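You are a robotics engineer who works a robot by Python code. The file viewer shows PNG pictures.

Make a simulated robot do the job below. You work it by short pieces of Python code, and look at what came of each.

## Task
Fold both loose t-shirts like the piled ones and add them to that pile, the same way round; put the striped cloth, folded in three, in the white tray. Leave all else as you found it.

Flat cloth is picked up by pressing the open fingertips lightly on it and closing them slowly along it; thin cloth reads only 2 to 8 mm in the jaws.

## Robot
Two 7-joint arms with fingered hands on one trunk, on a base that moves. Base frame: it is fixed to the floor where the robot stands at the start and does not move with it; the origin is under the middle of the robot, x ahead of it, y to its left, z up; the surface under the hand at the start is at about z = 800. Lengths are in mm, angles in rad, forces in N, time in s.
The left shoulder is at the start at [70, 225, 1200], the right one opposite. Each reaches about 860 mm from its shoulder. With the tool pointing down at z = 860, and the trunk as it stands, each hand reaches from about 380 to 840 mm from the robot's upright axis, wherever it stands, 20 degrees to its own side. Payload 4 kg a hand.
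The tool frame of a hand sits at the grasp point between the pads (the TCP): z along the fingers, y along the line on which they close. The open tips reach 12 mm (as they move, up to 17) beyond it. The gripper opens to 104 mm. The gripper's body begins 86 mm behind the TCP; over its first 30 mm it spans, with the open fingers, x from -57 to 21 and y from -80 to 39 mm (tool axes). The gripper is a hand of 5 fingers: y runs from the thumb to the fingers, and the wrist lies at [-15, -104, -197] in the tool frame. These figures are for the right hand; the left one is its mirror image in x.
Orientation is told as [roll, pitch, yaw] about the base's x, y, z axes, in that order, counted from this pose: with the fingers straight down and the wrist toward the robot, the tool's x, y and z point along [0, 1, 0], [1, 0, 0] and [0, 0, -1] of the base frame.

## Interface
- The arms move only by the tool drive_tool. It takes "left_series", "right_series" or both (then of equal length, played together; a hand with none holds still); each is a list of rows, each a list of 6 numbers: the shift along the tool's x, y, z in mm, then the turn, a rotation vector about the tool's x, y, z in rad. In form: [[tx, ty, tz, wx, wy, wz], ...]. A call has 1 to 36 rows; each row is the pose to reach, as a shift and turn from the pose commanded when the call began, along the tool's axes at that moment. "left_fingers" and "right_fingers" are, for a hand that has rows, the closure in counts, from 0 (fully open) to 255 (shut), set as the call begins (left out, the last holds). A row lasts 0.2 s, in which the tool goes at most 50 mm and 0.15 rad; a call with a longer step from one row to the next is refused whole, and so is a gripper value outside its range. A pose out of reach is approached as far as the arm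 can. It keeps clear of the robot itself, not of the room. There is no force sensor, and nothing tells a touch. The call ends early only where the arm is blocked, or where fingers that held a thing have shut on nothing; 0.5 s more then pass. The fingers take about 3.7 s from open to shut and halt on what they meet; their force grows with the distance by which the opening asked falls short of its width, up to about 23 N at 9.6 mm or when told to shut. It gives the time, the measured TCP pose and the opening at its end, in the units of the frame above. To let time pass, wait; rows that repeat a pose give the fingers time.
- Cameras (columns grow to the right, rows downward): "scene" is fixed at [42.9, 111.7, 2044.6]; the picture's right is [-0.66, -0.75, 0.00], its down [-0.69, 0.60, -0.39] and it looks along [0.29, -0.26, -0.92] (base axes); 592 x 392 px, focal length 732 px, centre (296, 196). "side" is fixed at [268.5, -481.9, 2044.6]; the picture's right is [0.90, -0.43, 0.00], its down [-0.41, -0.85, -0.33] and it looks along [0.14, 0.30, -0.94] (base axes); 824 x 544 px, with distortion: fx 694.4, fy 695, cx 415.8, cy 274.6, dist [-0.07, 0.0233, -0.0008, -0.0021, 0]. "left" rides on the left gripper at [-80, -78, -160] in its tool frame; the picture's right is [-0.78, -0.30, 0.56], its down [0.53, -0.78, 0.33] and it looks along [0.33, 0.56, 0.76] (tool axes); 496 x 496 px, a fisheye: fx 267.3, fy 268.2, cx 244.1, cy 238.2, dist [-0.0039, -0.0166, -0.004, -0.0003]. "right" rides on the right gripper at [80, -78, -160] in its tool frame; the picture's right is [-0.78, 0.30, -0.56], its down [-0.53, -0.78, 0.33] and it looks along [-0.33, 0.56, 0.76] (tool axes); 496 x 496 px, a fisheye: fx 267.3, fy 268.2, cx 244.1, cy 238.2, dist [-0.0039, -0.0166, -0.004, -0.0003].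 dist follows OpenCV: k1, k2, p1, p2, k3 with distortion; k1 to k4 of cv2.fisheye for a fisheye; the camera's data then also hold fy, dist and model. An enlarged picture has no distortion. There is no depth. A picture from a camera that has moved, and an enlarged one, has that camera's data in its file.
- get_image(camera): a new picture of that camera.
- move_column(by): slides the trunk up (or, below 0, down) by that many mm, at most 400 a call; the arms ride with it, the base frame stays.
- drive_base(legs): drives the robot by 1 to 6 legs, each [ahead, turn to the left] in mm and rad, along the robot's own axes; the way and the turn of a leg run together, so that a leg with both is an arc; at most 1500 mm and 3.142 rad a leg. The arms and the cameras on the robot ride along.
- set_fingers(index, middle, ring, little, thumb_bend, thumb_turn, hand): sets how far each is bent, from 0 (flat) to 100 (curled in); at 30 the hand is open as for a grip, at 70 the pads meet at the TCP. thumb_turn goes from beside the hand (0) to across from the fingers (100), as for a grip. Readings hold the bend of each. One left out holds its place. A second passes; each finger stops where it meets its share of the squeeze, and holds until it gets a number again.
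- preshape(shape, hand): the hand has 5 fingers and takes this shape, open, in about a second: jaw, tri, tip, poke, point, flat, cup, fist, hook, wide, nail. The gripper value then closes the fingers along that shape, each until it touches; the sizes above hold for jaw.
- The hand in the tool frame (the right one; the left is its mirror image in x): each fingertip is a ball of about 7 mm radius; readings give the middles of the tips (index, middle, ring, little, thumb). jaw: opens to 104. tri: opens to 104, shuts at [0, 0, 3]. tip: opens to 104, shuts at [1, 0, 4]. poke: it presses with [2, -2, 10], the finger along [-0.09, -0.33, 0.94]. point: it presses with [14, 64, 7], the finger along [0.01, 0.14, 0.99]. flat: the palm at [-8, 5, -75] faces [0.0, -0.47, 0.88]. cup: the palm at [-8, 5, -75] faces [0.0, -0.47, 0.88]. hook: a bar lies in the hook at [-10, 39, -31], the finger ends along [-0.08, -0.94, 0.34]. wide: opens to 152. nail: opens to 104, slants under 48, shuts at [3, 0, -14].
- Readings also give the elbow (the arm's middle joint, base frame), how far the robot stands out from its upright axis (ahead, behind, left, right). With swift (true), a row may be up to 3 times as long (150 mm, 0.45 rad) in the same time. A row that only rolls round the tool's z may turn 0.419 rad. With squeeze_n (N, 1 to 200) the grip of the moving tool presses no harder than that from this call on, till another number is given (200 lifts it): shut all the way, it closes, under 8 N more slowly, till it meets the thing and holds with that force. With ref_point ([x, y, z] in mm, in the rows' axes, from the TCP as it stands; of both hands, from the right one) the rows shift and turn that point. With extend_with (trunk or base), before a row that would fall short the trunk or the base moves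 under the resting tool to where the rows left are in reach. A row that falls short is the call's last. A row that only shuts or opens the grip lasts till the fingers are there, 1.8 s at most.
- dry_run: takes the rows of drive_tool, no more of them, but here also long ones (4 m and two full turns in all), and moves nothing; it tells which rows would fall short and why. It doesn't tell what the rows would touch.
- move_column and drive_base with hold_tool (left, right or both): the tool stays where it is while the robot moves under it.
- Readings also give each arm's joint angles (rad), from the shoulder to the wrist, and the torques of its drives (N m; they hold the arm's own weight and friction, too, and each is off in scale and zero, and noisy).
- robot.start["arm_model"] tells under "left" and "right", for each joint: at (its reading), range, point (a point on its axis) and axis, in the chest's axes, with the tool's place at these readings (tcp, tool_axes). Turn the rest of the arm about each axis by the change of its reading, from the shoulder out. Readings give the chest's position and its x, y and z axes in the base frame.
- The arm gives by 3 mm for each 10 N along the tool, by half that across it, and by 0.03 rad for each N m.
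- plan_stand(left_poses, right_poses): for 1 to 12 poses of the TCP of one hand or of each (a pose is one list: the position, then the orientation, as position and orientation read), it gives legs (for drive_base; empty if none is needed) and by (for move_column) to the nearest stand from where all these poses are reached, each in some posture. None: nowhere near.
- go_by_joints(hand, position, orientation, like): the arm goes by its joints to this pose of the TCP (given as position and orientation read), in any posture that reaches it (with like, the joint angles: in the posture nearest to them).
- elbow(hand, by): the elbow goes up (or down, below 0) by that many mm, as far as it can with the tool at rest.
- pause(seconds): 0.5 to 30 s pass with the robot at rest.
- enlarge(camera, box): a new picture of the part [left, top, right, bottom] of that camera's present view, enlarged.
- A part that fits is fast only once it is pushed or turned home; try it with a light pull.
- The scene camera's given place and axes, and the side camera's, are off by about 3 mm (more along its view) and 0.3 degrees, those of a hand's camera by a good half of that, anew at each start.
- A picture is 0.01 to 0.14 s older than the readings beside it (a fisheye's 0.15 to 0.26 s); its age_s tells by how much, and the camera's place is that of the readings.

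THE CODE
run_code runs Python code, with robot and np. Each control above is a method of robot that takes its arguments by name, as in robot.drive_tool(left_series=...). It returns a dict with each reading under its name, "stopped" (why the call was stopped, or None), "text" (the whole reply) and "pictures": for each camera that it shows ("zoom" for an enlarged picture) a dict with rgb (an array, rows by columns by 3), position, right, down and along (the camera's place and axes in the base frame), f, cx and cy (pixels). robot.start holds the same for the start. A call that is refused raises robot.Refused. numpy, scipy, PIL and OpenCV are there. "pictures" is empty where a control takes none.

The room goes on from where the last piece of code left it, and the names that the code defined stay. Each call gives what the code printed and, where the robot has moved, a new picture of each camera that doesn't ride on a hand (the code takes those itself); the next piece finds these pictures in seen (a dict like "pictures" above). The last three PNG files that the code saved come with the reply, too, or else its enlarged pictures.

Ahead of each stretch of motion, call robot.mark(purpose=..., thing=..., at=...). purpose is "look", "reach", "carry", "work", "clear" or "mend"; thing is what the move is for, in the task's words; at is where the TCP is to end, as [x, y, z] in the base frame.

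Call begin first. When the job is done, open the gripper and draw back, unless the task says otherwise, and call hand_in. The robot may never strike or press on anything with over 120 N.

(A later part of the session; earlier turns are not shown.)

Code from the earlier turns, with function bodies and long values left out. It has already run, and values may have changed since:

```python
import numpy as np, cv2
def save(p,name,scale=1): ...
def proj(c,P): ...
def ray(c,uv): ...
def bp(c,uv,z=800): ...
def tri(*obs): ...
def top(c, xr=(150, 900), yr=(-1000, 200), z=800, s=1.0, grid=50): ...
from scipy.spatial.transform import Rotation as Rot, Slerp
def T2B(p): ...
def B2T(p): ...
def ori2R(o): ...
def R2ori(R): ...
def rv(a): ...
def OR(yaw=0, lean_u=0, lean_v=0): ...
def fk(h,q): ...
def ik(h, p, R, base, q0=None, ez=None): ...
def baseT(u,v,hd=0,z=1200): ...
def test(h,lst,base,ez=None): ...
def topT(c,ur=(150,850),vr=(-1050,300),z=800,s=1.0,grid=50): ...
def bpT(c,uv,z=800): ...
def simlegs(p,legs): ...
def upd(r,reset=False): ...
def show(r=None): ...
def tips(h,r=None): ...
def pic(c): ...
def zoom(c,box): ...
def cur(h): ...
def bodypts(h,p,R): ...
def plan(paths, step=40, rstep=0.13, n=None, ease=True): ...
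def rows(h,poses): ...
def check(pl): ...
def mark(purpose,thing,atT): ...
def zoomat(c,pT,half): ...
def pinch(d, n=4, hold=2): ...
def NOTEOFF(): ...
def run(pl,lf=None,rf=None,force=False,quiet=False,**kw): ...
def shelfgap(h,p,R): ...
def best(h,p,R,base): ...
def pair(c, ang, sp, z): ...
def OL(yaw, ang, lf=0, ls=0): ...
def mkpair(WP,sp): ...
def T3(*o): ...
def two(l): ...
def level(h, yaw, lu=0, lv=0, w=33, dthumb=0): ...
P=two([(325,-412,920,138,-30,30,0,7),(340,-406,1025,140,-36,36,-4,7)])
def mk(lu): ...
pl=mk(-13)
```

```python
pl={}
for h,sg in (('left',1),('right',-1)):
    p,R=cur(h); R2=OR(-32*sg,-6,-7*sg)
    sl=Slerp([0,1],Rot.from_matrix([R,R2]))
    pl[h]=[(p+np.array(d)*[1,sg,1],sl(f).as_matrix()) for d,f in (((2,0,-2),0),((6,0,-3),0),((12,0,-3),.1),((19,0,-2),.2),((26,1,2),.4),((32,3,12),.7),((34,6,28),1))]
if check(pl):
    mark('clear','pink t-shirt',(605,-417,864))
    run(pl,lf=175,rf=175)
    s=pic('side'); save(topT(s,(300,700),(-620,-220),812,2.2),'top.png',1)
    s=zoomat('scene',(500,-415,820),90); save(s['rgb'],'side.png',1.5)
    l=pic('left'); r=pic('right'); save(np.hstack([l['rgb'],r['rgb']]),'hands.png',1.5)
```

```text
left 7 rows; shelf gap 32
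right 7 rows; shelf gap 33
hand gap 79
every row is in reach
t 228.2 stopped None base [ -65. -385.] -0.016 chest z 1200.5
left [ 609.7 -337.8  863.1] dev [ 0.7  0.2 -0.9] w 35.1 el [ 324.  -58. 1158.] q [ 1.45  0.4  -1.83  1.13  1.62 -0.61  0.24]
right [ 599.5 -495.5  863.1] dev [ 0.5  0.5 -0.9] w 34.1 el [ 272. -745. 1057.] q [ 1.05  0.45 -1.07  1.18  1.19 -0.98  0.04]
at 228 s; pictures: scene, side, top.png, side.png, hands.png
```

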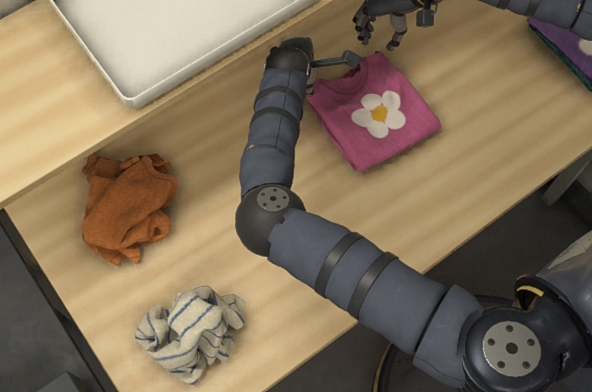

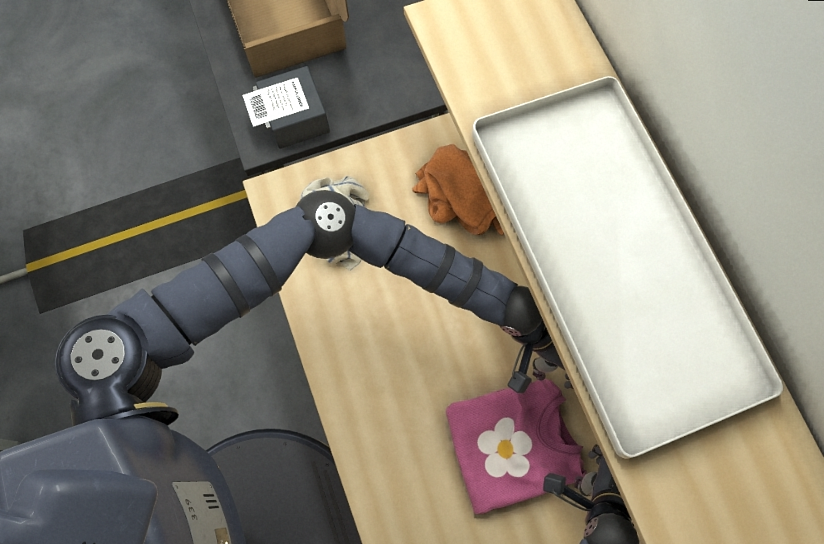

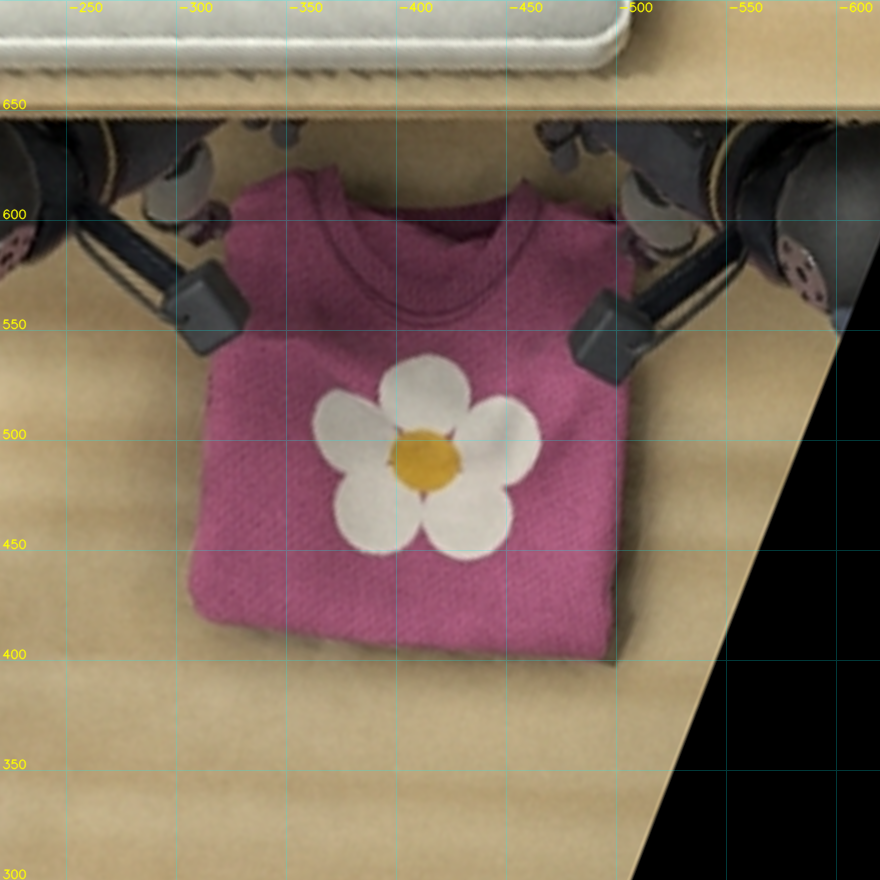

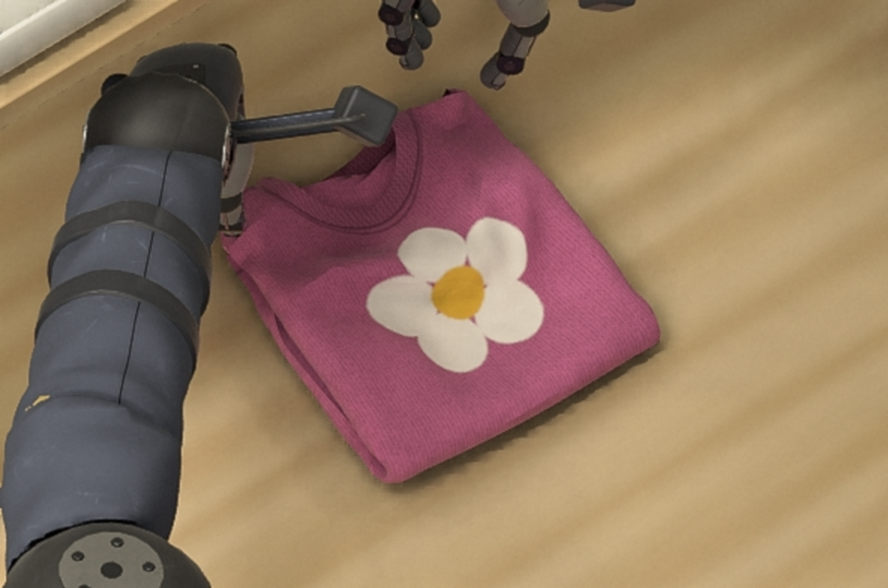

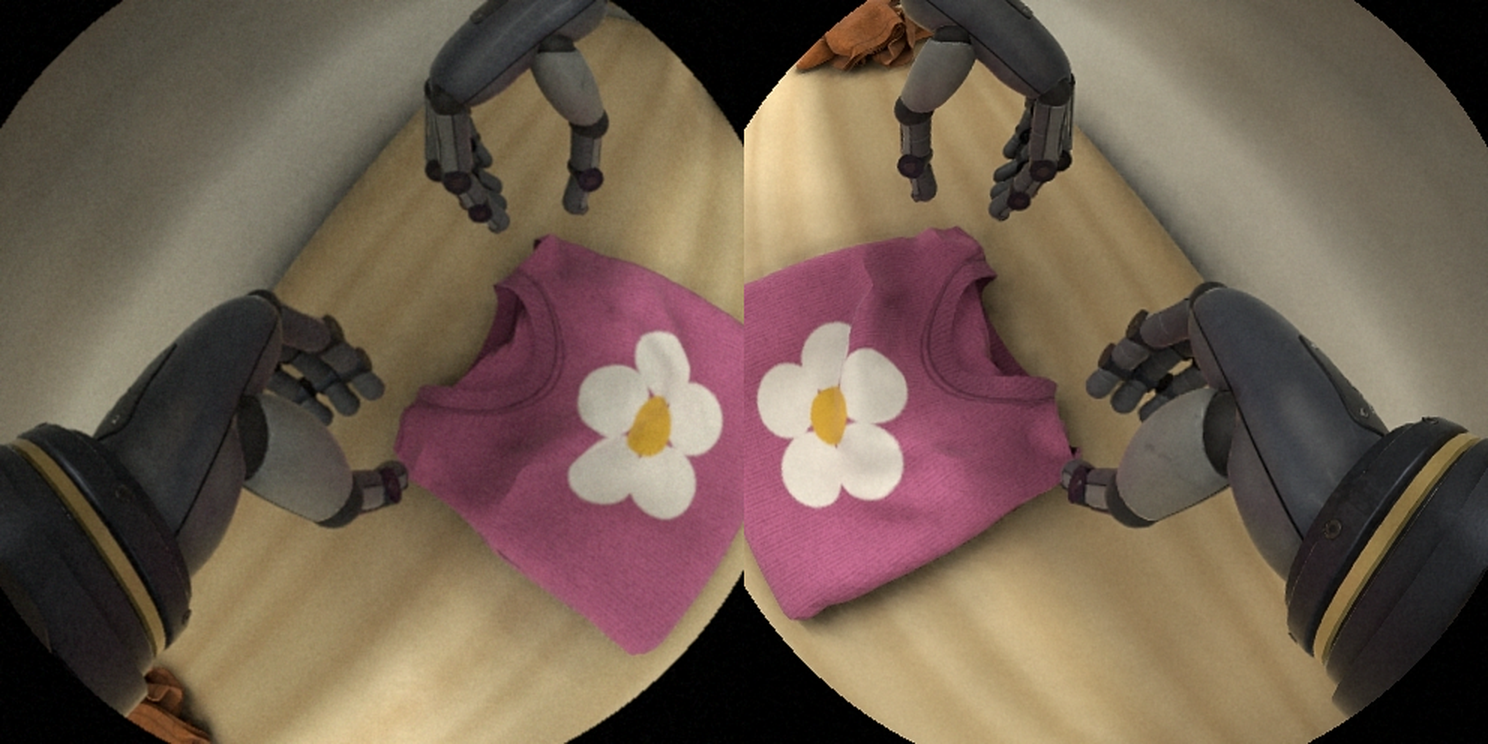

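```python
B0=baseT(-65,-385,-0.016)
print('pick')
best('left',(555,-335,815),OR(-75),B0)
for y in (75,60,-60,-75,-90): print(y,end=' '); best('right',(548,-490,815),OR(y),B0)
for Bx in [(-10,-425,-0.55),(-65,-385,-0.55),(-40,-470,-0.5)]:
    B1=baseT(*Bx); print('place',Bx)
    for z in (850,):
        best('left',(445,-795,z),OR(-75),B1)
        for y,lv in ((60,-20),(50,-15),(-60,0),(-75,0),(-90,0)):
            print(y,lv,'gap %.0f'%shelfgap('right',np.array((445,-943,z)),OR(y,0,lv)),end=' '); best('right',(445,-943,z),OR(y,0,lv),B1)
    best('left',(290,-795,1020),OR(-75),B1); best('right',(290,-943,1020),OR(50,0,-15),B1); best('right',(290,-943,1020),OR(-75,0,0),B1)
```

```text
pick
left (555, -335, 815) err 0 margin 0.81 [ 1.24  0.41 -1.59  1.08  1.86 -0.8  -0.86] el [ 304.  -52. 1100.] wr [ 542. -230. 1012.]
75 right (548, -490, 815) err 0 margin 0.82 [ 0.96  0.42 -1.02  1.1   1.47 -1.11 -0.92] el [ 259. -734. 1033.] wr [ 535. -595. 1012.]
60 right (548, -490, 815) err 0 margin 0.90 [ 0.95  0.49 -1.1   1.26  1.33 -0.95 -0.52] el [ 248. -756. 1035.] wr [ 509. -588. 1012.]
-60 right (548, -490, 815) err 0 margin 0.20 [ 0.96  0.13 -1.16  1.17  0.28 -1.81  1.86] el [ 276. -639. 1019.] wr [ 483. -407. 1012.]
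-75 right (548, -490, 815) err 0 margin 0.13 [ 1.02  0.04 -1.18  1.    0.36 -1.88  2.06] el [ 287. -612. 1034.] wr [ 506. -393. 1012.]
-90 right (548, -490, 815) err 0 margin 0.10 [ 1.09 -0.04 -1.22  0.78  0.49 -1.9   2.26] el [ 297. -582. 1054.] wr [ 533. -385. 1012.]
place (-10, -425, -0.55)
left (445, -795, 850) err 0 margin 0.60 [ 1.43  0.2  -1.85  1.37  1.07 -0.69  0.7 ] el [ 467. -398. 1148.] wr [ 433. -690. 1047.]
60 -20 gap 42 right (445, -943, 850) err 0 margin 0.73 [ 1.14  0.47 -1.12  0.98  1.38 -1.28 -1.27] el [ 100. -912. 1082.] wr [ 406. -968. 1069.]
50 -15 gap 31 right (445, -943, 850) err 0 margin 0.80 [ 1.1   0.51 -1.07  1.02  1.41 -1.21 -1.13] el [  85. -918. 1074.] wr [ 389. -979. 1064.]
-60 0 gap 37 right (445, -943, 850) err 0 margin 0.57 [ 0.94  0.48 -1.03  1.4   0.38 -1.44  1.25] el [  72. -901. 1032.] wr [ 380. -860. 1047.]
-75 0 gap 35 right (445, -943, 850) err 0 margin 0.42 [ 0.98  0.41 -1.07  1.31  0.35 -1.59  1.47] el [  96. -889. 1036.] wr [ 403. -846. 1047.]
-90 0 gap 37 right (445, -943, 850) err 0 margin 0.30 [ 1.03  0.33 -1.1   1.19  0.36 -1.71  1.68] el [ 122. -875. 1045.] wr [ 430. -838. 1047.]
left (290, -795, 1020) err 0 margin 0.48 [ 1.78  0.08 -1.72  1.78  1.17 -1.05  1.11] el [ 446. -434. 1266.] wr [ 278. -690. 1217.]
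right (290, -943, 1020) err 0 margin 0.52 [ 1.15  1.02 -0.9   1.73  1.61 -1.48 -0.84] el [ -60. -977. 1136.] wr [ 234. -979. 1234.]
right (290, -943, 1020) err 0 margin 0.02 [ 1.13  0.87 -0.97  2.03  0.73 -1.99  1.54] el [ -18. -969. 1115.] wr [ 248. -846. 1217.]
place (-65, -385, -0.55)
left (445, -795, 850) err 0 margin 0.46 [ 1.45  0.06 -1.9   1.    1.45 -0.59  0.32] el [ 391. -401. 1153.] wr [ 433. -690. 1047.]
60 -20 gap 42 right (445, -943, 850) err 6 margin 0.09 [ 1.31  0.07 -0.54  0.13  0.91 -1.27 -1.74] el [ 146. -793. 1132.] wr [ 399. -962. 1069.]
50 -15 gap 31 right (445, -943, 850) err 2 margin 0.10 [ 1.3   0.1  -0.47  0.13  0.94 -1.23 -1.63] el [ 140. -801. 1129.] wr [ 387. -977. 1064.]
-60 0 gap 37 right (445, -943, 850) err 0 margin 0.75 [ 1.1   0.35 -1.12  1.    0.47 -1.25  1.16] el [  70. -845. 1064.] wr [ 380. -860. 1047.]
-75 0 gap 35 right (445, -943, 850) err 0 margin 0.64 [ 1.15  0.27 -1.18  0.88  0.45 -1.37  1.4 ] el [  95. -828. 1075.] wr [ 403. -846. 1047.]
-90 0 gap 37 right (445, -943, 850) err 0 margin 0.56 [ 1.22  0.16 -1.26  0.68  0.51 -1.44  1.6 ] el [ 125. -804. 1092.] wr [ 430. -838. 1047.]
left (290, -795, 1020) err 0 margin 0.44 [ 1.8   0.04 -1.78  1.53  1.31 -0.92  0.89] el [ 385. -403. 1270.] wr [ 278. -690. 1217.]
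right (290, -943, 1020) err 0 margin 0.48 [ 1.24  0.84 -0.93  1.42  1.56 -1.53 -0.98] el [ -57. -931. 1136.] wr [ 234. -979. 1234.]
right (290, -943, 1020) err 0 margin 0.09 [ 1.13  0.74 -0.9   1.76  0.61 -1.91  1.36] el [ -32. -916. 1102.] wr [ 249. -846. 1217.]
place (-40, -470, -0.5)
left (445, -795, 850) err 0 margin 0.67 [ 1.44  0.27 -1.86  1.41  1.13 -0.65  0.59] el [ 443. -398. 1152.] wr [ 433. -690. 1047.]
60 -20 gap 42 right (445, -943, 850) err 0 margin 0.75 [ 1.14  0.46 -1.15  1.04  1.36 -1.25 -1.14] el [  96. -949. 1081.] wr [ 406. -968. 1069.]
50 -15 gap 31 right (445, -943, 850) err 0 margin 0.83 [ 1.1   0.51 -1.1   1.09  1.37 -1.18 -0.99] el [  80. -957. 1073.] wr [ 389. -979. 1064.]
-60 0 gap 37 right (445, -943, 850) err 0 margin 0.50 [ 0.95  0.43 -1.05  1.4   0.35 -1.5   1.32] el [  78. -931. 1029.] wr [ 380. -860. 1047.]
-75 0 gap 35 right (445, -943, 850) err 0 margin 0.36 [ 0.99  0.36 -1.08  1.3   0.33 -1.65  1.54] el [ 101. -917. 1035.] wr [ 403. -846. 1047.]
-90 0 gap 37 right (445, -943, 850) err 0 margin 0.25 [ 1.04  0.28 -1.11  1.17  0.36 -1.76  1.75] el [ 126. -901. 1044.] wr [ 430. -838. 1047.]
left (290, -795, 1020) err 0 margin 0.59 [ 1.77  0.18 -1.71  1.87  1.17 -1.03  1.05] el [ 432. -424. 1262.] wr [ 278. -690. 1217.]
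right (290, -943, 1020) err 0 margin 0.55 [ 1.16  1.   -0.93  1.82  1.57 -1.45 -0.69] el [  -57. -1024.  1135.] wr [ 234. -979. 1234.]
right (290, -943, 1020) err 0 margin 0.02 [ 1.32  0.86 -1.22  2.06  0.85 -1.99  1.76] el [   -2. -1017.  1151.] wr [ 248. -846. 1217.]
at 228 s; pictures: none, as the robot has not moved
```

```python
simlegs((-65,-385,-0.016),[[45,-0.5]])
B1=baseT(-22,-397,-0.516)
best('left',(609,-338,863),cur('left')[1],B1); best('right',(599,-495,863),cur('right')[1],B1)
for y in (-75,-60): best('left',(555,-335,815),OR(y),B1)
for y in (75,60): best('right',(548,-490,815),OR(y),B1)
best('left',(445,-795,850),OR(-70),B1); best('right',(445,-943,850),OR(55,0,-17),B1)
best('left',(300,-795,1020),OR(-70),B1); best('right',(300,-943,1020),OR(55,0,-17),B1)
best('left',(430,-340,1020),OR(-70),B1); best('right',(430,-490,1020),OR(70,0,0),B1)
best('left',(380,-560,1030),OR(-70),B1); best('right',(380,-710,1030),OR(60,0,-10),B1)
zs=zoomat('side',(510,-412,812),85); zc=zoomat('scene',(510,-412,812),75)
save(topT(zs,(380,660),(-550,-270),806,3.3,20),'a.png',1); save(topT(zc,(380,660),(-550,-270),803,3.3,20),'b.png',1)
save(np.hstack([topT(pic('left'),(380,660),(-550,-270),803,2.2,20),topT(pic('right'),(380,660),(-550,-270),803,2.2,20)]),'c.png',1)
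```

```text
-22 -397 -0.516
left (609, -338, 863) err 0 margin 0.69 [ 1.41  1.33 -1.83  1.82  1.12 -0.58  0.74] el [ 389.   -9. 1179.] wr [ 549. -246. 1058.]
right (599, -495, 863) err 0 margin 0.06 [ 1.17 -0.34 -1.12  0.52  1.24 -0.96 -0.35] el [ 238. -657. 1089.] wr [ 539. -587. 1058.]
left (555, -335, 815) err 0 margin 0.74 [ 0.5   1.27 -0.89  1.78  1.55 -0.69 -0.53] el [ 360.    2. 1107.] wr [ 543. -230. 1012.]
left (555, -335, 815) err 0 margin 0.64 [ 0.4   1.28 -0.82  1.87  1.19 -0.64 -0.  ] el [ 351.    9. 1107.] wr [ 516. -237. 1012.]
right (548, -490, 815) err 0 margin 0.02 [ 1.14 -0.38 -1.17  0.36  1.54 -1.14 -1.3 ] el [ 236. -641. 1082.] wr [ 535. -595. 1012.]
right (548, -490, 815) err 0 margin 0.17 [ 1.04 -0.23 -1.17  0.73  1.32 -1.02 -0.83] el [ 215. -684. 1047.] wr [ 509. -588. 1012.]
left (445, -795, 850) err 0 margin 0.45 [ 1.44  0.05 -1.89  1.19  1.14 -0.68  0.71] el [ 433. -399. 1152.] wr [ 423. -692. 1047.]
right (445, -943, 850) err 0 margin 0.74 [ 1.14  0.48 -1.04  0.85  1.42 -1.26 -1.32] el [ 101. -883. 1084.] wr [ 397. -975. 1066.]
left (300, -795, 1020) err 0 margin 0.38 [ 1.8  -0.02 -1.75  1.6   1.22 -1.02  1.1 ] el [ 416. -418. 1271.] wr [ 278. -692. 1217.]
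right (300, -943, 1020) err 0 margin 0.46 [ 1.19  0.98 -0.91  1.59  1.6  -1.55 -0.99] el [ -41. -950. 1138.] wr [ 252. -975. 1236.]
left (430, -340, 1020) err 0 margin 0.08 [ 1.66  1.66 -1.58  2.44  1.57 -0.98  0.09] el [ 306.   56. 1199.] wr [ 408. -237. 1217.]
right (430, -490, 1020) err 0 margin 0.49 [ 1.27  0.09 -1.14  1.57  1.48 -1.35 -0.37] el [ 198. -795. 1109.] wr [ 408. -593. 1217.]
left (380, -560, 1030) err 0 margin 0.24 [ 1.78  0.78 -1.7   2.28  1.19 -1.06  0.93] el [ 469. -167. 1250.] wr [ 358. -457. 1227.]
right (380, -710, 1030) err 0 margin 0.52 [ 1.28  0.58 -1.05  1.76  1.54 -1.48 -0.49] el [  86. -908. 1127.] wr [ 341. -772. 1241.]
at 228 s; pictures: a.png, b.png, c.png
```

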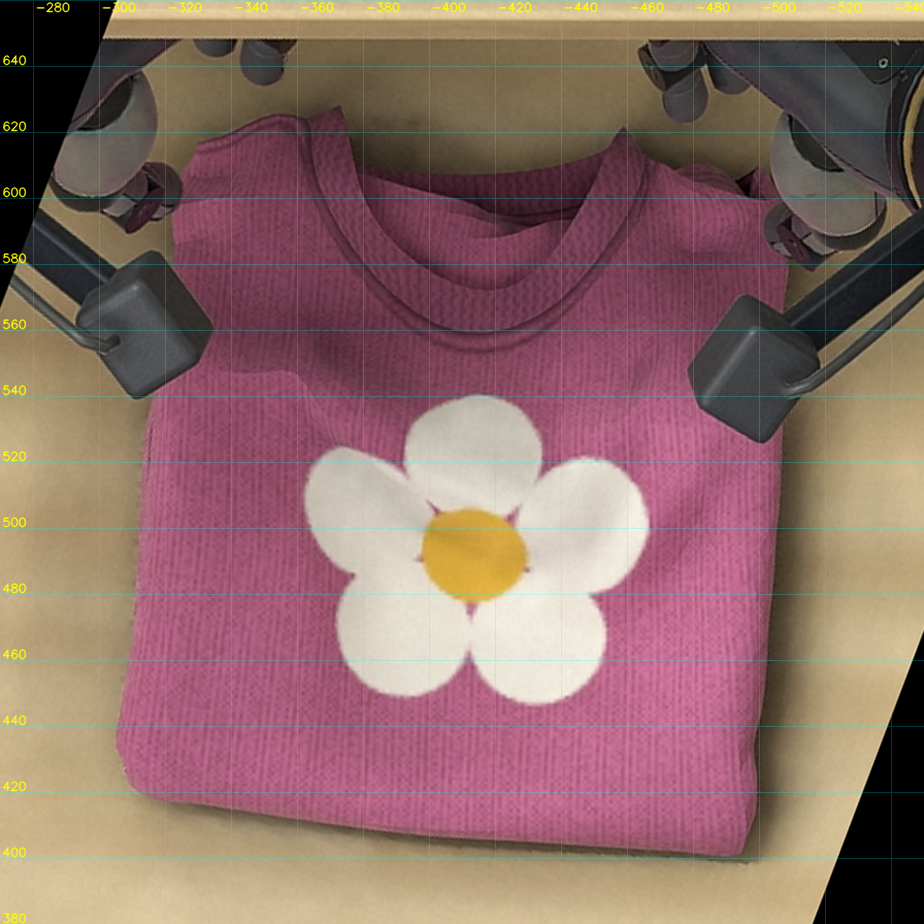

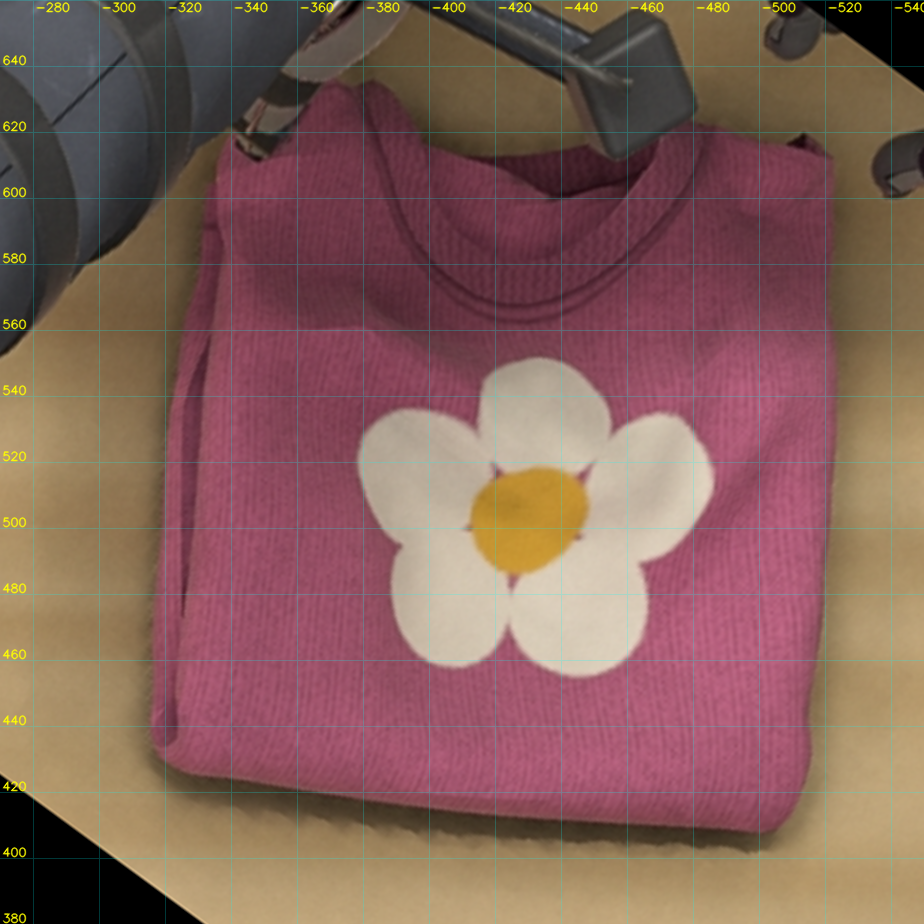

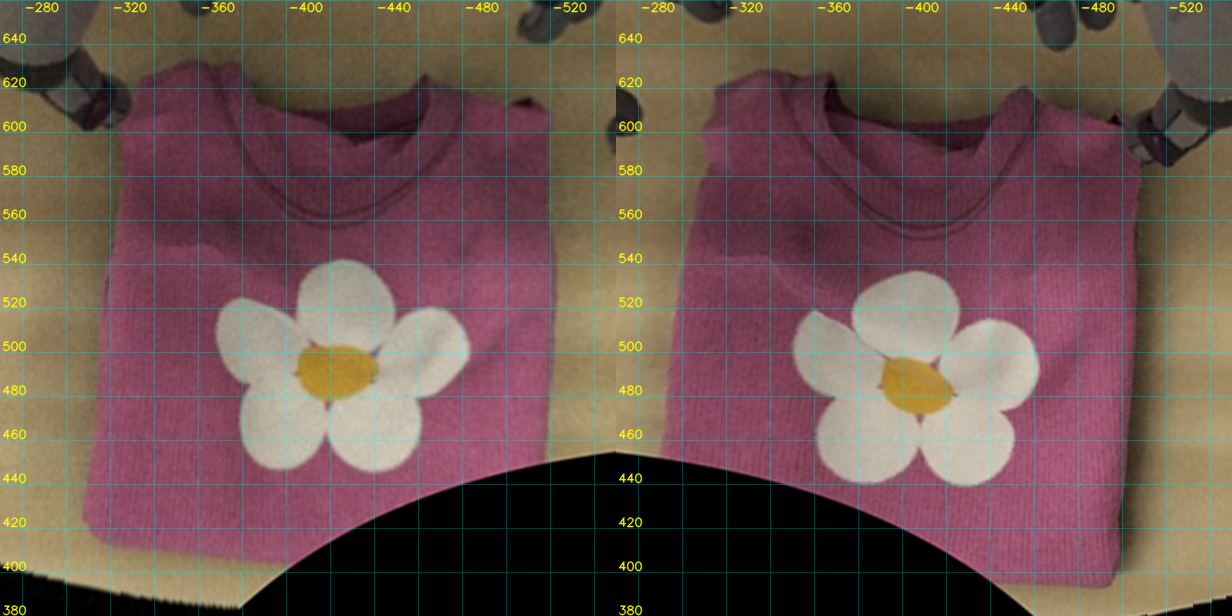

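```python
def thumbpose(h,th_uv,yaw,lv,w,dthumb,lu=0,press=0.8):
    R,zc=level(h,yaw,lu,lv,w,dthumb)
    off=B2T(R@np.array([0,-(w/2+7),3.0]))
    return np.array([th_uv[0]-off[0],th_uv[1]-off[1],zc-press]),R
G={}
G['left']=thumbpose('left',(536,-338),-20,-11,86,7)
G['right']=thumbpose('right',(526,-486),13,11,86,7)
for h in G:
    p,R=G[h]; sx=1 if h=='right' else -1
    print(h,np.round(p,1),np.round([p+B2T(R@np.array(t)) for t in ([6*sx,50,4],[-11*sx,50,4],[-28*sx,50,0],[0,-50,2.5])],0).tolist())
P={h:[(G[h][0]+[0,0,42],G[h][1]),(G[h][0]+[0,0,25],G[h][1]),(G[h][0],G[h][1])] for h in G}
pl1=plan({h:P[h][:2] for h in G},n=9,ease=False)
pl={h:pl1[h]+[(G[h][0]+[0,0,d],G[h][1]) for d in (14,5,1,0)] for h in G}
ok=check(pl)
```

```text
left [ 583.  -355.3  815.6] [[627.0, -379.0, 811.0], [633.0, -363.0, 808.0], [639.0, -347.0, 808.0], [536.0, -338.0, 815.0]]
right [ 574.8 -474.7  815.5] [[622.0, -457.0, 811.0], [625.0, -473.0, 808.0], [630.0, -490.0, 808.0], [526.0, -486.0, 815.0]]
left 13 rows; shelf gap 33
right 13 rows; shelf gap 36
hand gap 11
every row is in reach
at 228 s; pictures: scene, side
```

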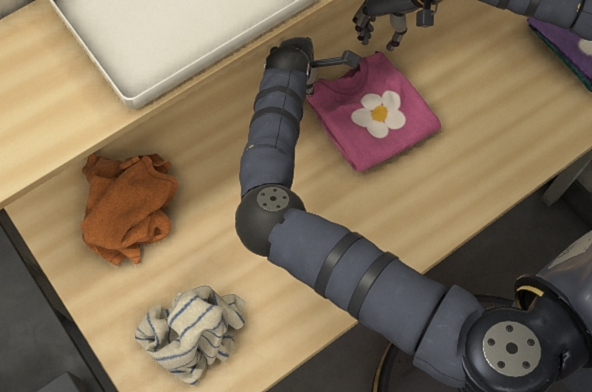

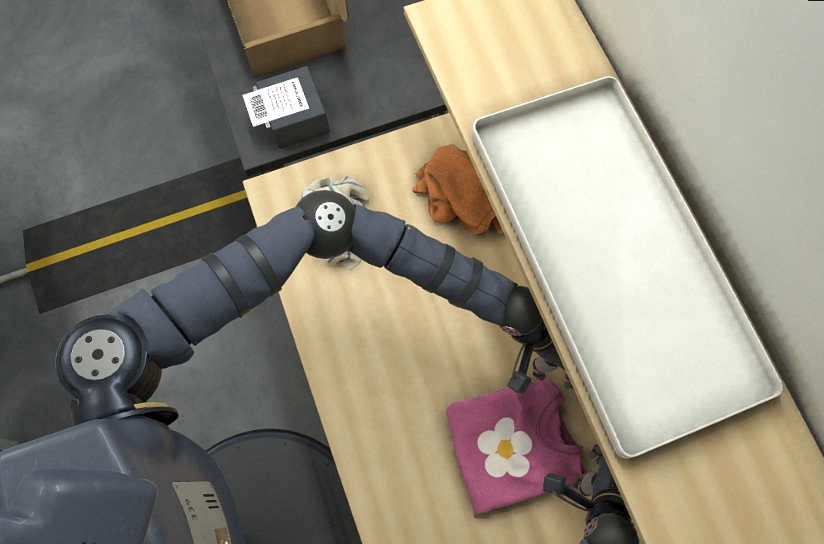

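```python
mark('reach','folded pink t-shirt',(579,-415,815))
run(pl,lf=44,rf=44)
for h in G: print(h,np.round(tips(h),1).tolist())
s=zoomat('scene',(540,-415,820),80); save(s['rgb'],'side.png',1.5)
l=pic('left'); r=pic('right'); save(np.hstack([l['rgb'],r['rgb']]),'hands.png',1.5)
```

```text
t 231.2 stopped None base [ -65. -385.] -0.016 chest z 1200.2
left [ 583.3 -355.6  817. ] dev [ 0.3 -0.3  1.4] w 84.9 el [ 326.  -67. 1150.] q [ 1.43  0.37 -1.96  1.24  1.24 -0.53  0.86]
right [ 575.1 -474.2  816.7] dev [0.3 0.6 1.2] w 85.8 el [ 255. -744. 1027.] q [ 0.94  0.45 -1.13  1.34  0.81 -0.95  0.64]
left [[628.2, -379.4, 812.1], [633.6, -363.7, 808.6], [639.9, -347.6, 809.8], [647.6, -331.4, 823.9], [535.6, -337.7, 816.4]]
right [[622.1, -455.9, 811.6], [626.1, -472.5, 808.7], [631.3, -489.7, 809.4], [635.5, -507.0, 822.3], [525.4, -484.4, 816.3]]
at 232 s; pictures: scene, side, side.png, hands.png
```

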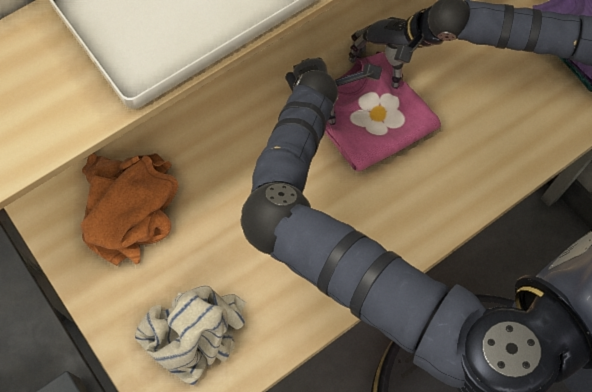

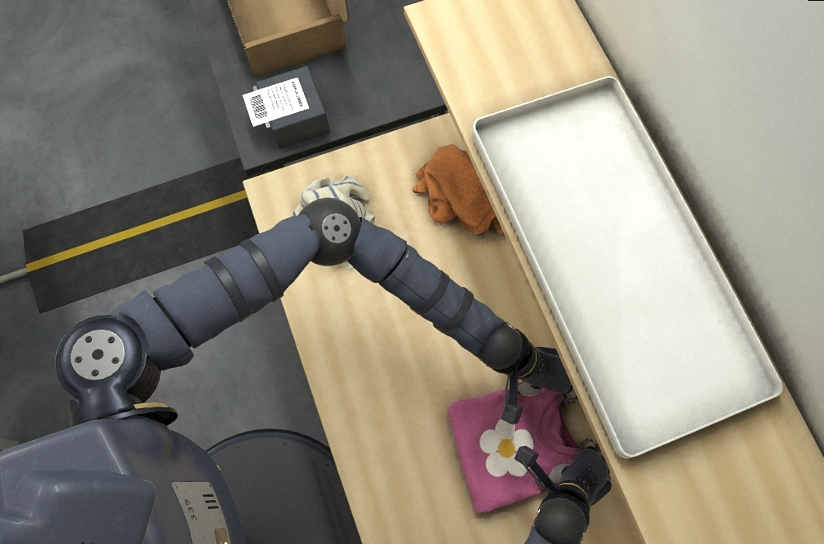

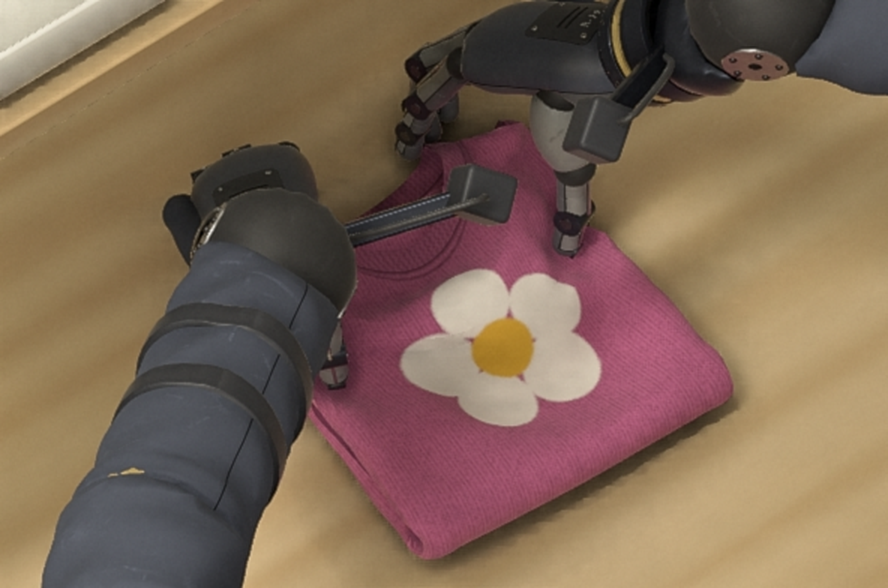

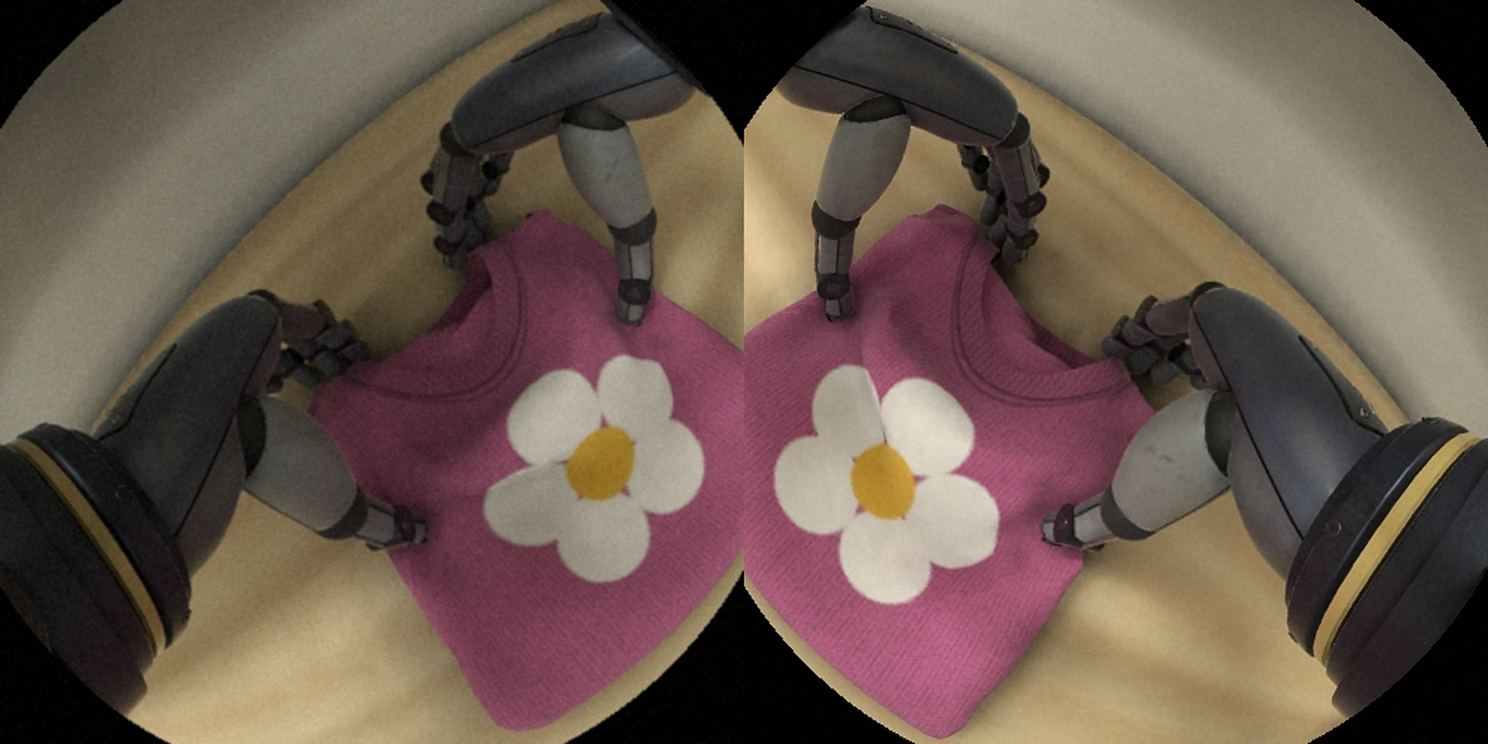

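```python
d={}
for h in G:
    y=B2T(cur(h)[1][:,1]); yh=np.array([y[0],y[1],0]); yh/=np.linalg.norm(yh)
    d[h]=-42*yh+np.array([0,0,-2.6])
pinch(d,n=14,hold=2)
for h in G: print(h,np.round(tips(h),1).tolist())
s=zoomat('scene',(520,-415,820),80); save(s['rgb'],'side.png',1.5)
l=pic('left'); r=pic('right'); save(np.hstack([l['rgb'],r['rgb']]),'hands.png',1.5)
```

```text
t 235.3 stopped None base [ -65. -385.] -0.016 chest z 1199.6
left [ 544.6 -341.4  818.2] dev [ 0.8 -1.1  5.2] w 0.7 el [ 314.  -34. 1156.] q [ 1.45  0.47 -1.99  1.45  1.05 -0.56  1.06]
right [ 535.  -483.3  818. ] dev [1.  1.3 5.1] w 5.9 el [ 231. -774. 1020.] q [ 0.87  0.55 -1.12  1.53  0.76 -0.99  0.72]
left [[547.6, -351.0, 813.9], [553.9, -334.4, 810.5], [554.0, -315.4, 811.9], [561.9, -301.2, 822.5], [530.6, -338.7, 815.4]]
right [[541.4, -473.9, 814.2], [542.8, -491.4, 812.3], [541.6, -509.9, 813.0], [587.7, -516.2, 820.5], [518.3, -486.2, 815.8]]
at 236 s; pictures: scene, side, side.png, hands.png
```

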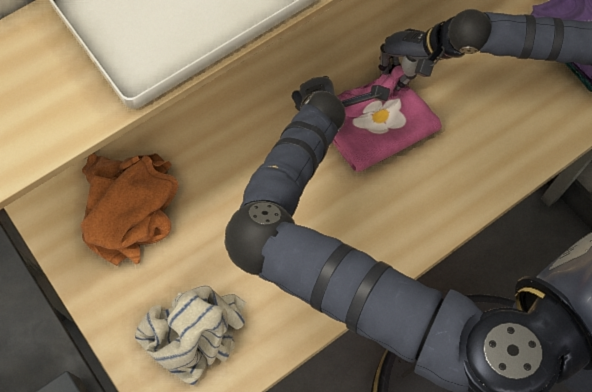

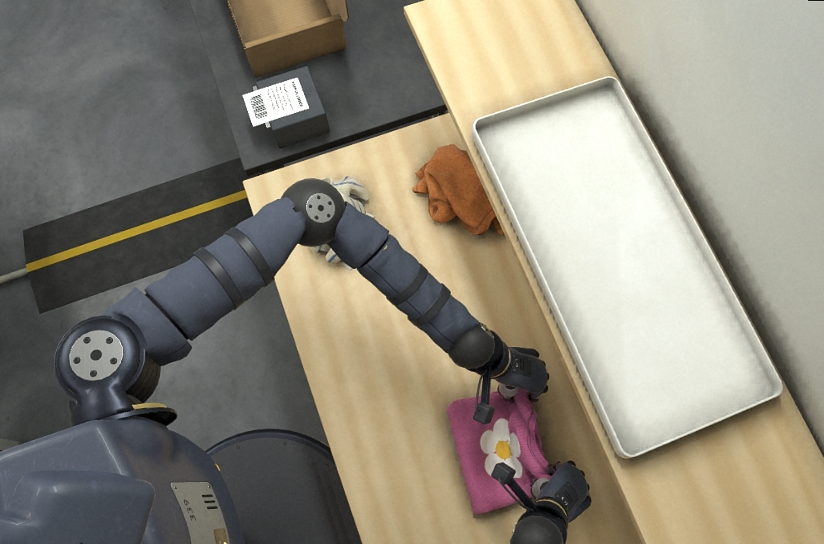

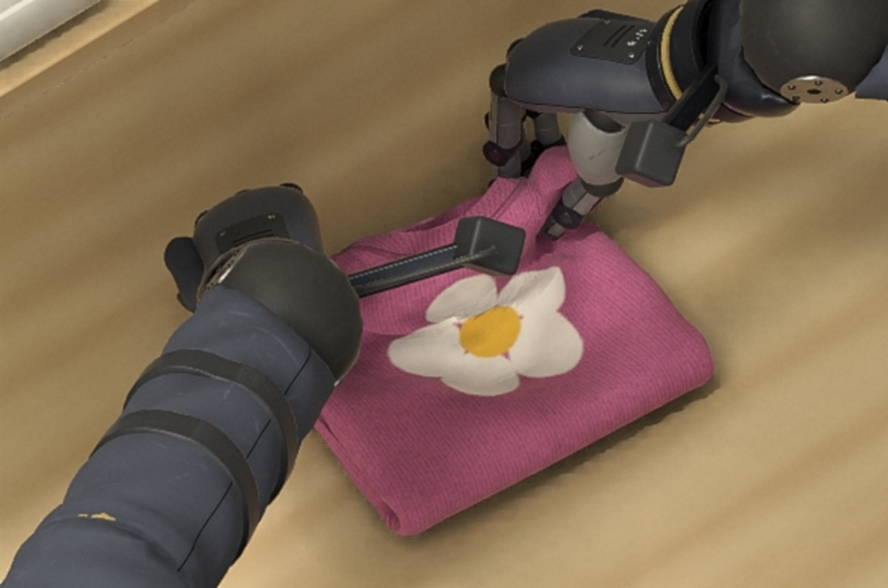

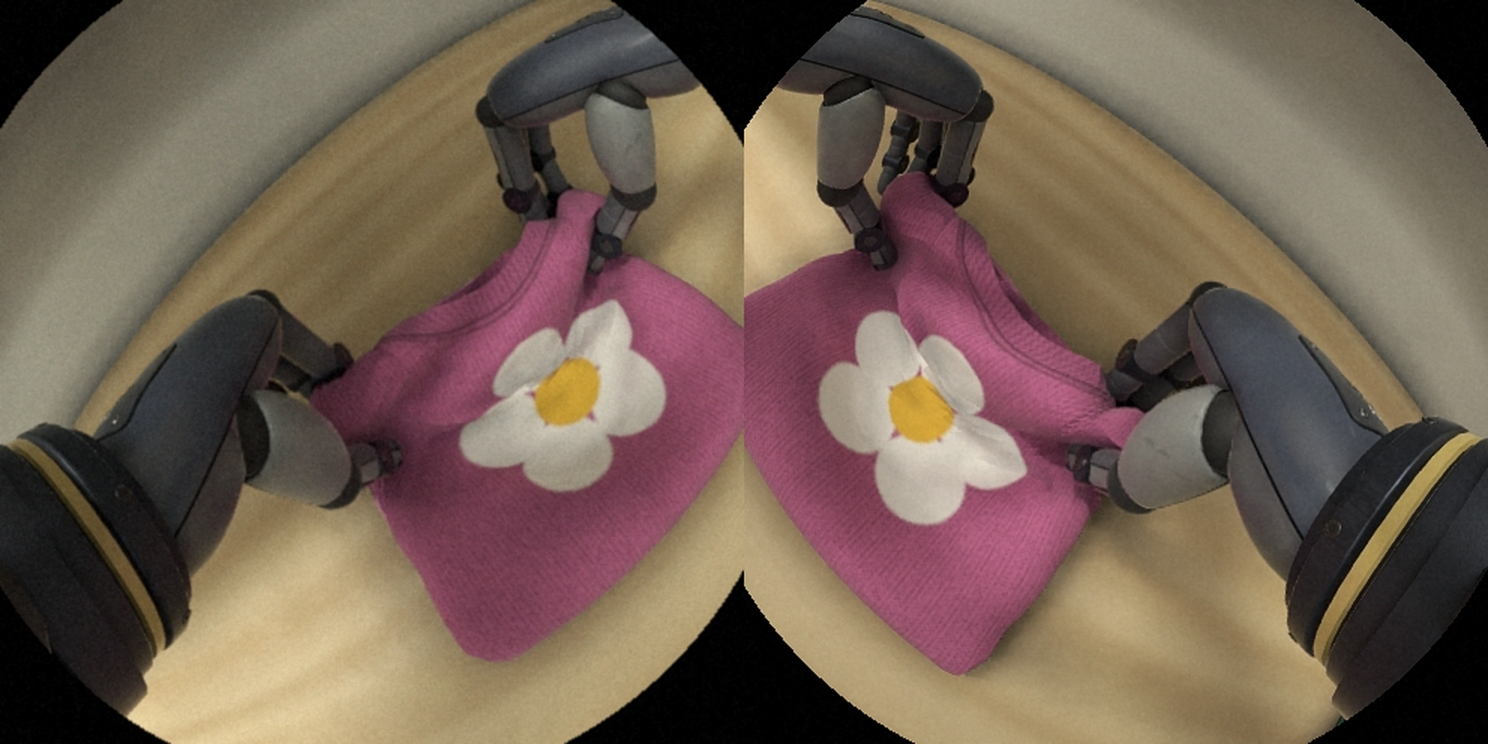

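```python
pL,RL=cur('left'); pR,RR=cur('right')
P={'left':[(pL+[-8,0,30],RL),(pL+[-30,-1,80],OR(-22,0,-9))],'right':[(pR+[-8,0,30],RR),(pR+[-30,-1,80],OR(18,0,9))]}
pl=plan(P,step=16)
if check(pl):
    mark('carry','folded pink t-shirt to the pile',(410,-869,860))
    run(pl)
    s=zoomat('scene',(500,-415,840),80); save(s['rgb'],'side.png',1.5)
    s=zoomat('side',(500,-415,840),110); save(s['rgb'],'side2.png',1.2)
    l=pic('left'); r=pic('right'); save(np.hstack([l['rgb'],r['rgb']]),'hands.png',1.5)
```

```text
left 7 rows; shelf gap 88
right 7 rows; shelf gap 102
hand gap 36
every row is in reach
t 237.5 stopped None base [ -65. -385.] -0.016 chest z 1200.3
left [ 514.6 -341.1  892.7] dev [ 0.8  0.2 -0.3] w 0.0 el [ 298.    6. 1185.] q [ 1.54  0.61 -1.91  1.76  0.84 -0.72  1.23]
right [ 504.4 -485.   892.8] dev [ 0.5  0.6 -0.1] w 0.8 el [ 223. -806. 1043.] q [ 0.92  0.67 -1.09  1.82  0.74 -1.1   0.78]
at 238 s; pictures: scene, side, side.png, side2.png, hands.png
```

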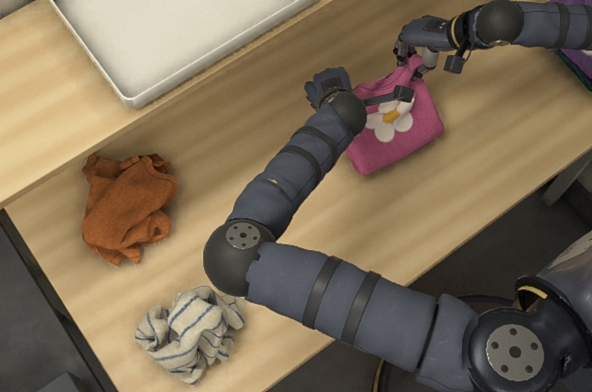

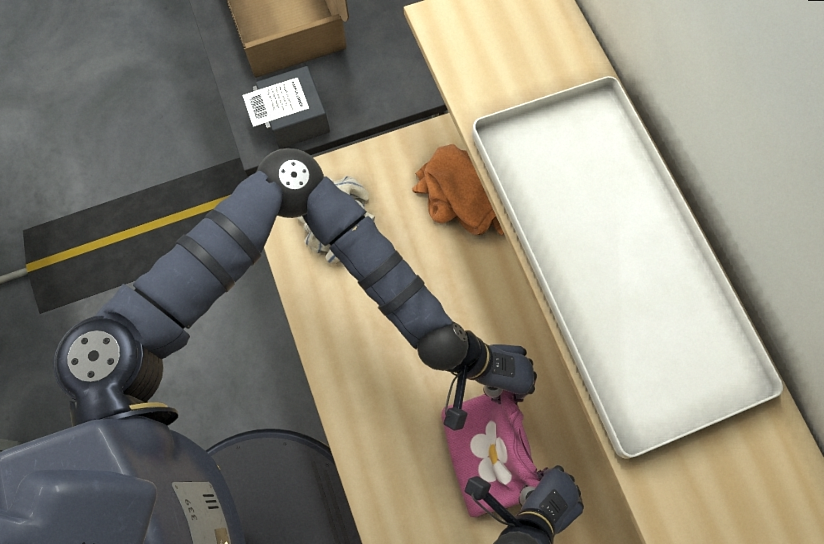

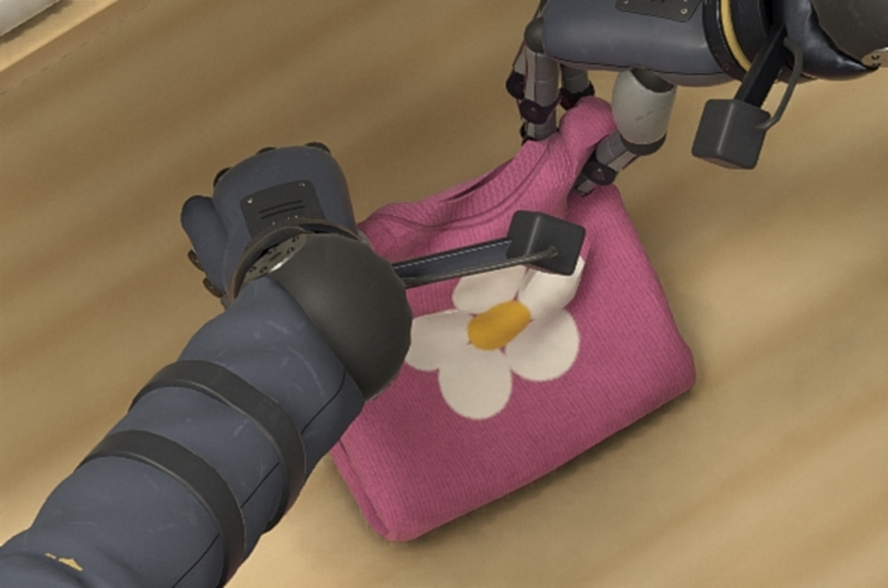

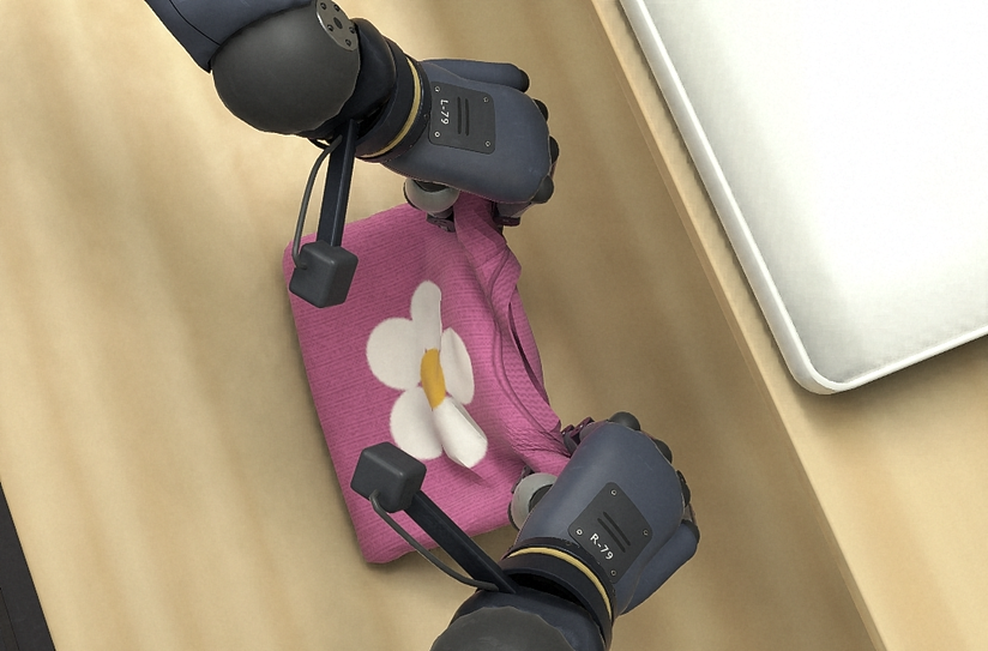

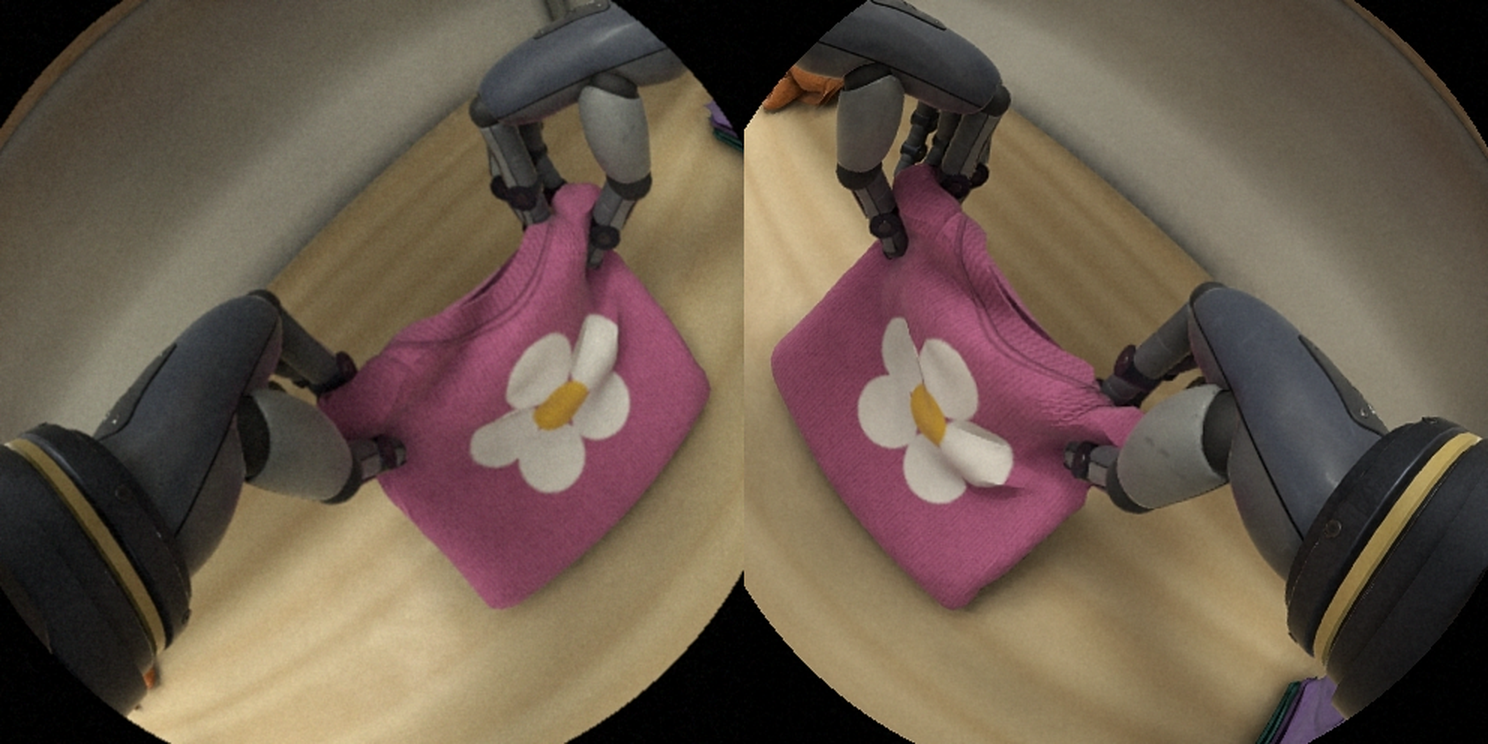

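```python
P={'left':[((480,-348,945),OR(-23,0,-8)),((455,-362,990),OR(-25,0,-8))],'right':[((472,-493,945),OR(20,0,8)),((450,-508,990),OR(22,0,8))]}
pl=plan(P,step=25)
if check(pl):
    run(pl)
    s=zoomat('scene',(440,-430,900),90); save(s['rgb'],'side.png',1.5)
    s=zoomat('side',(440,-430,900),110); save(s['rgb'],'side2.png',1.2)
    l=pic('left'); r=pic('right'); save(np.hstack([l['rgb'],r['rgb']]),'hands.png',1.5)
```

```text
left 7 rows; shelf gap 67
right 7 rows; shelf gap 71
hand gap 43
every row is in reach
t 239.4 stopped None base [ -65. -385.] -0.016 chest z 1200.4
left [ 455.6 -361.8  989.9] dev [ 0.6  0.2 -0.1] w 0.0 el [ 288.   16. 1244.] q [ 1.75  0.64 -1.86  2.02  1.   -0.9   1.26]
right [ 450.7 -507.5  989.4] dev [ 0.7  0.5 -0.6] w 0.7 el [ 211. -846. 1089.] q [ 1.03  0.82 -1.    2.09  0.95 -1.27  0.78]
at 240 s; pictures: scene, side, side.png, side2.png, hands.png
```

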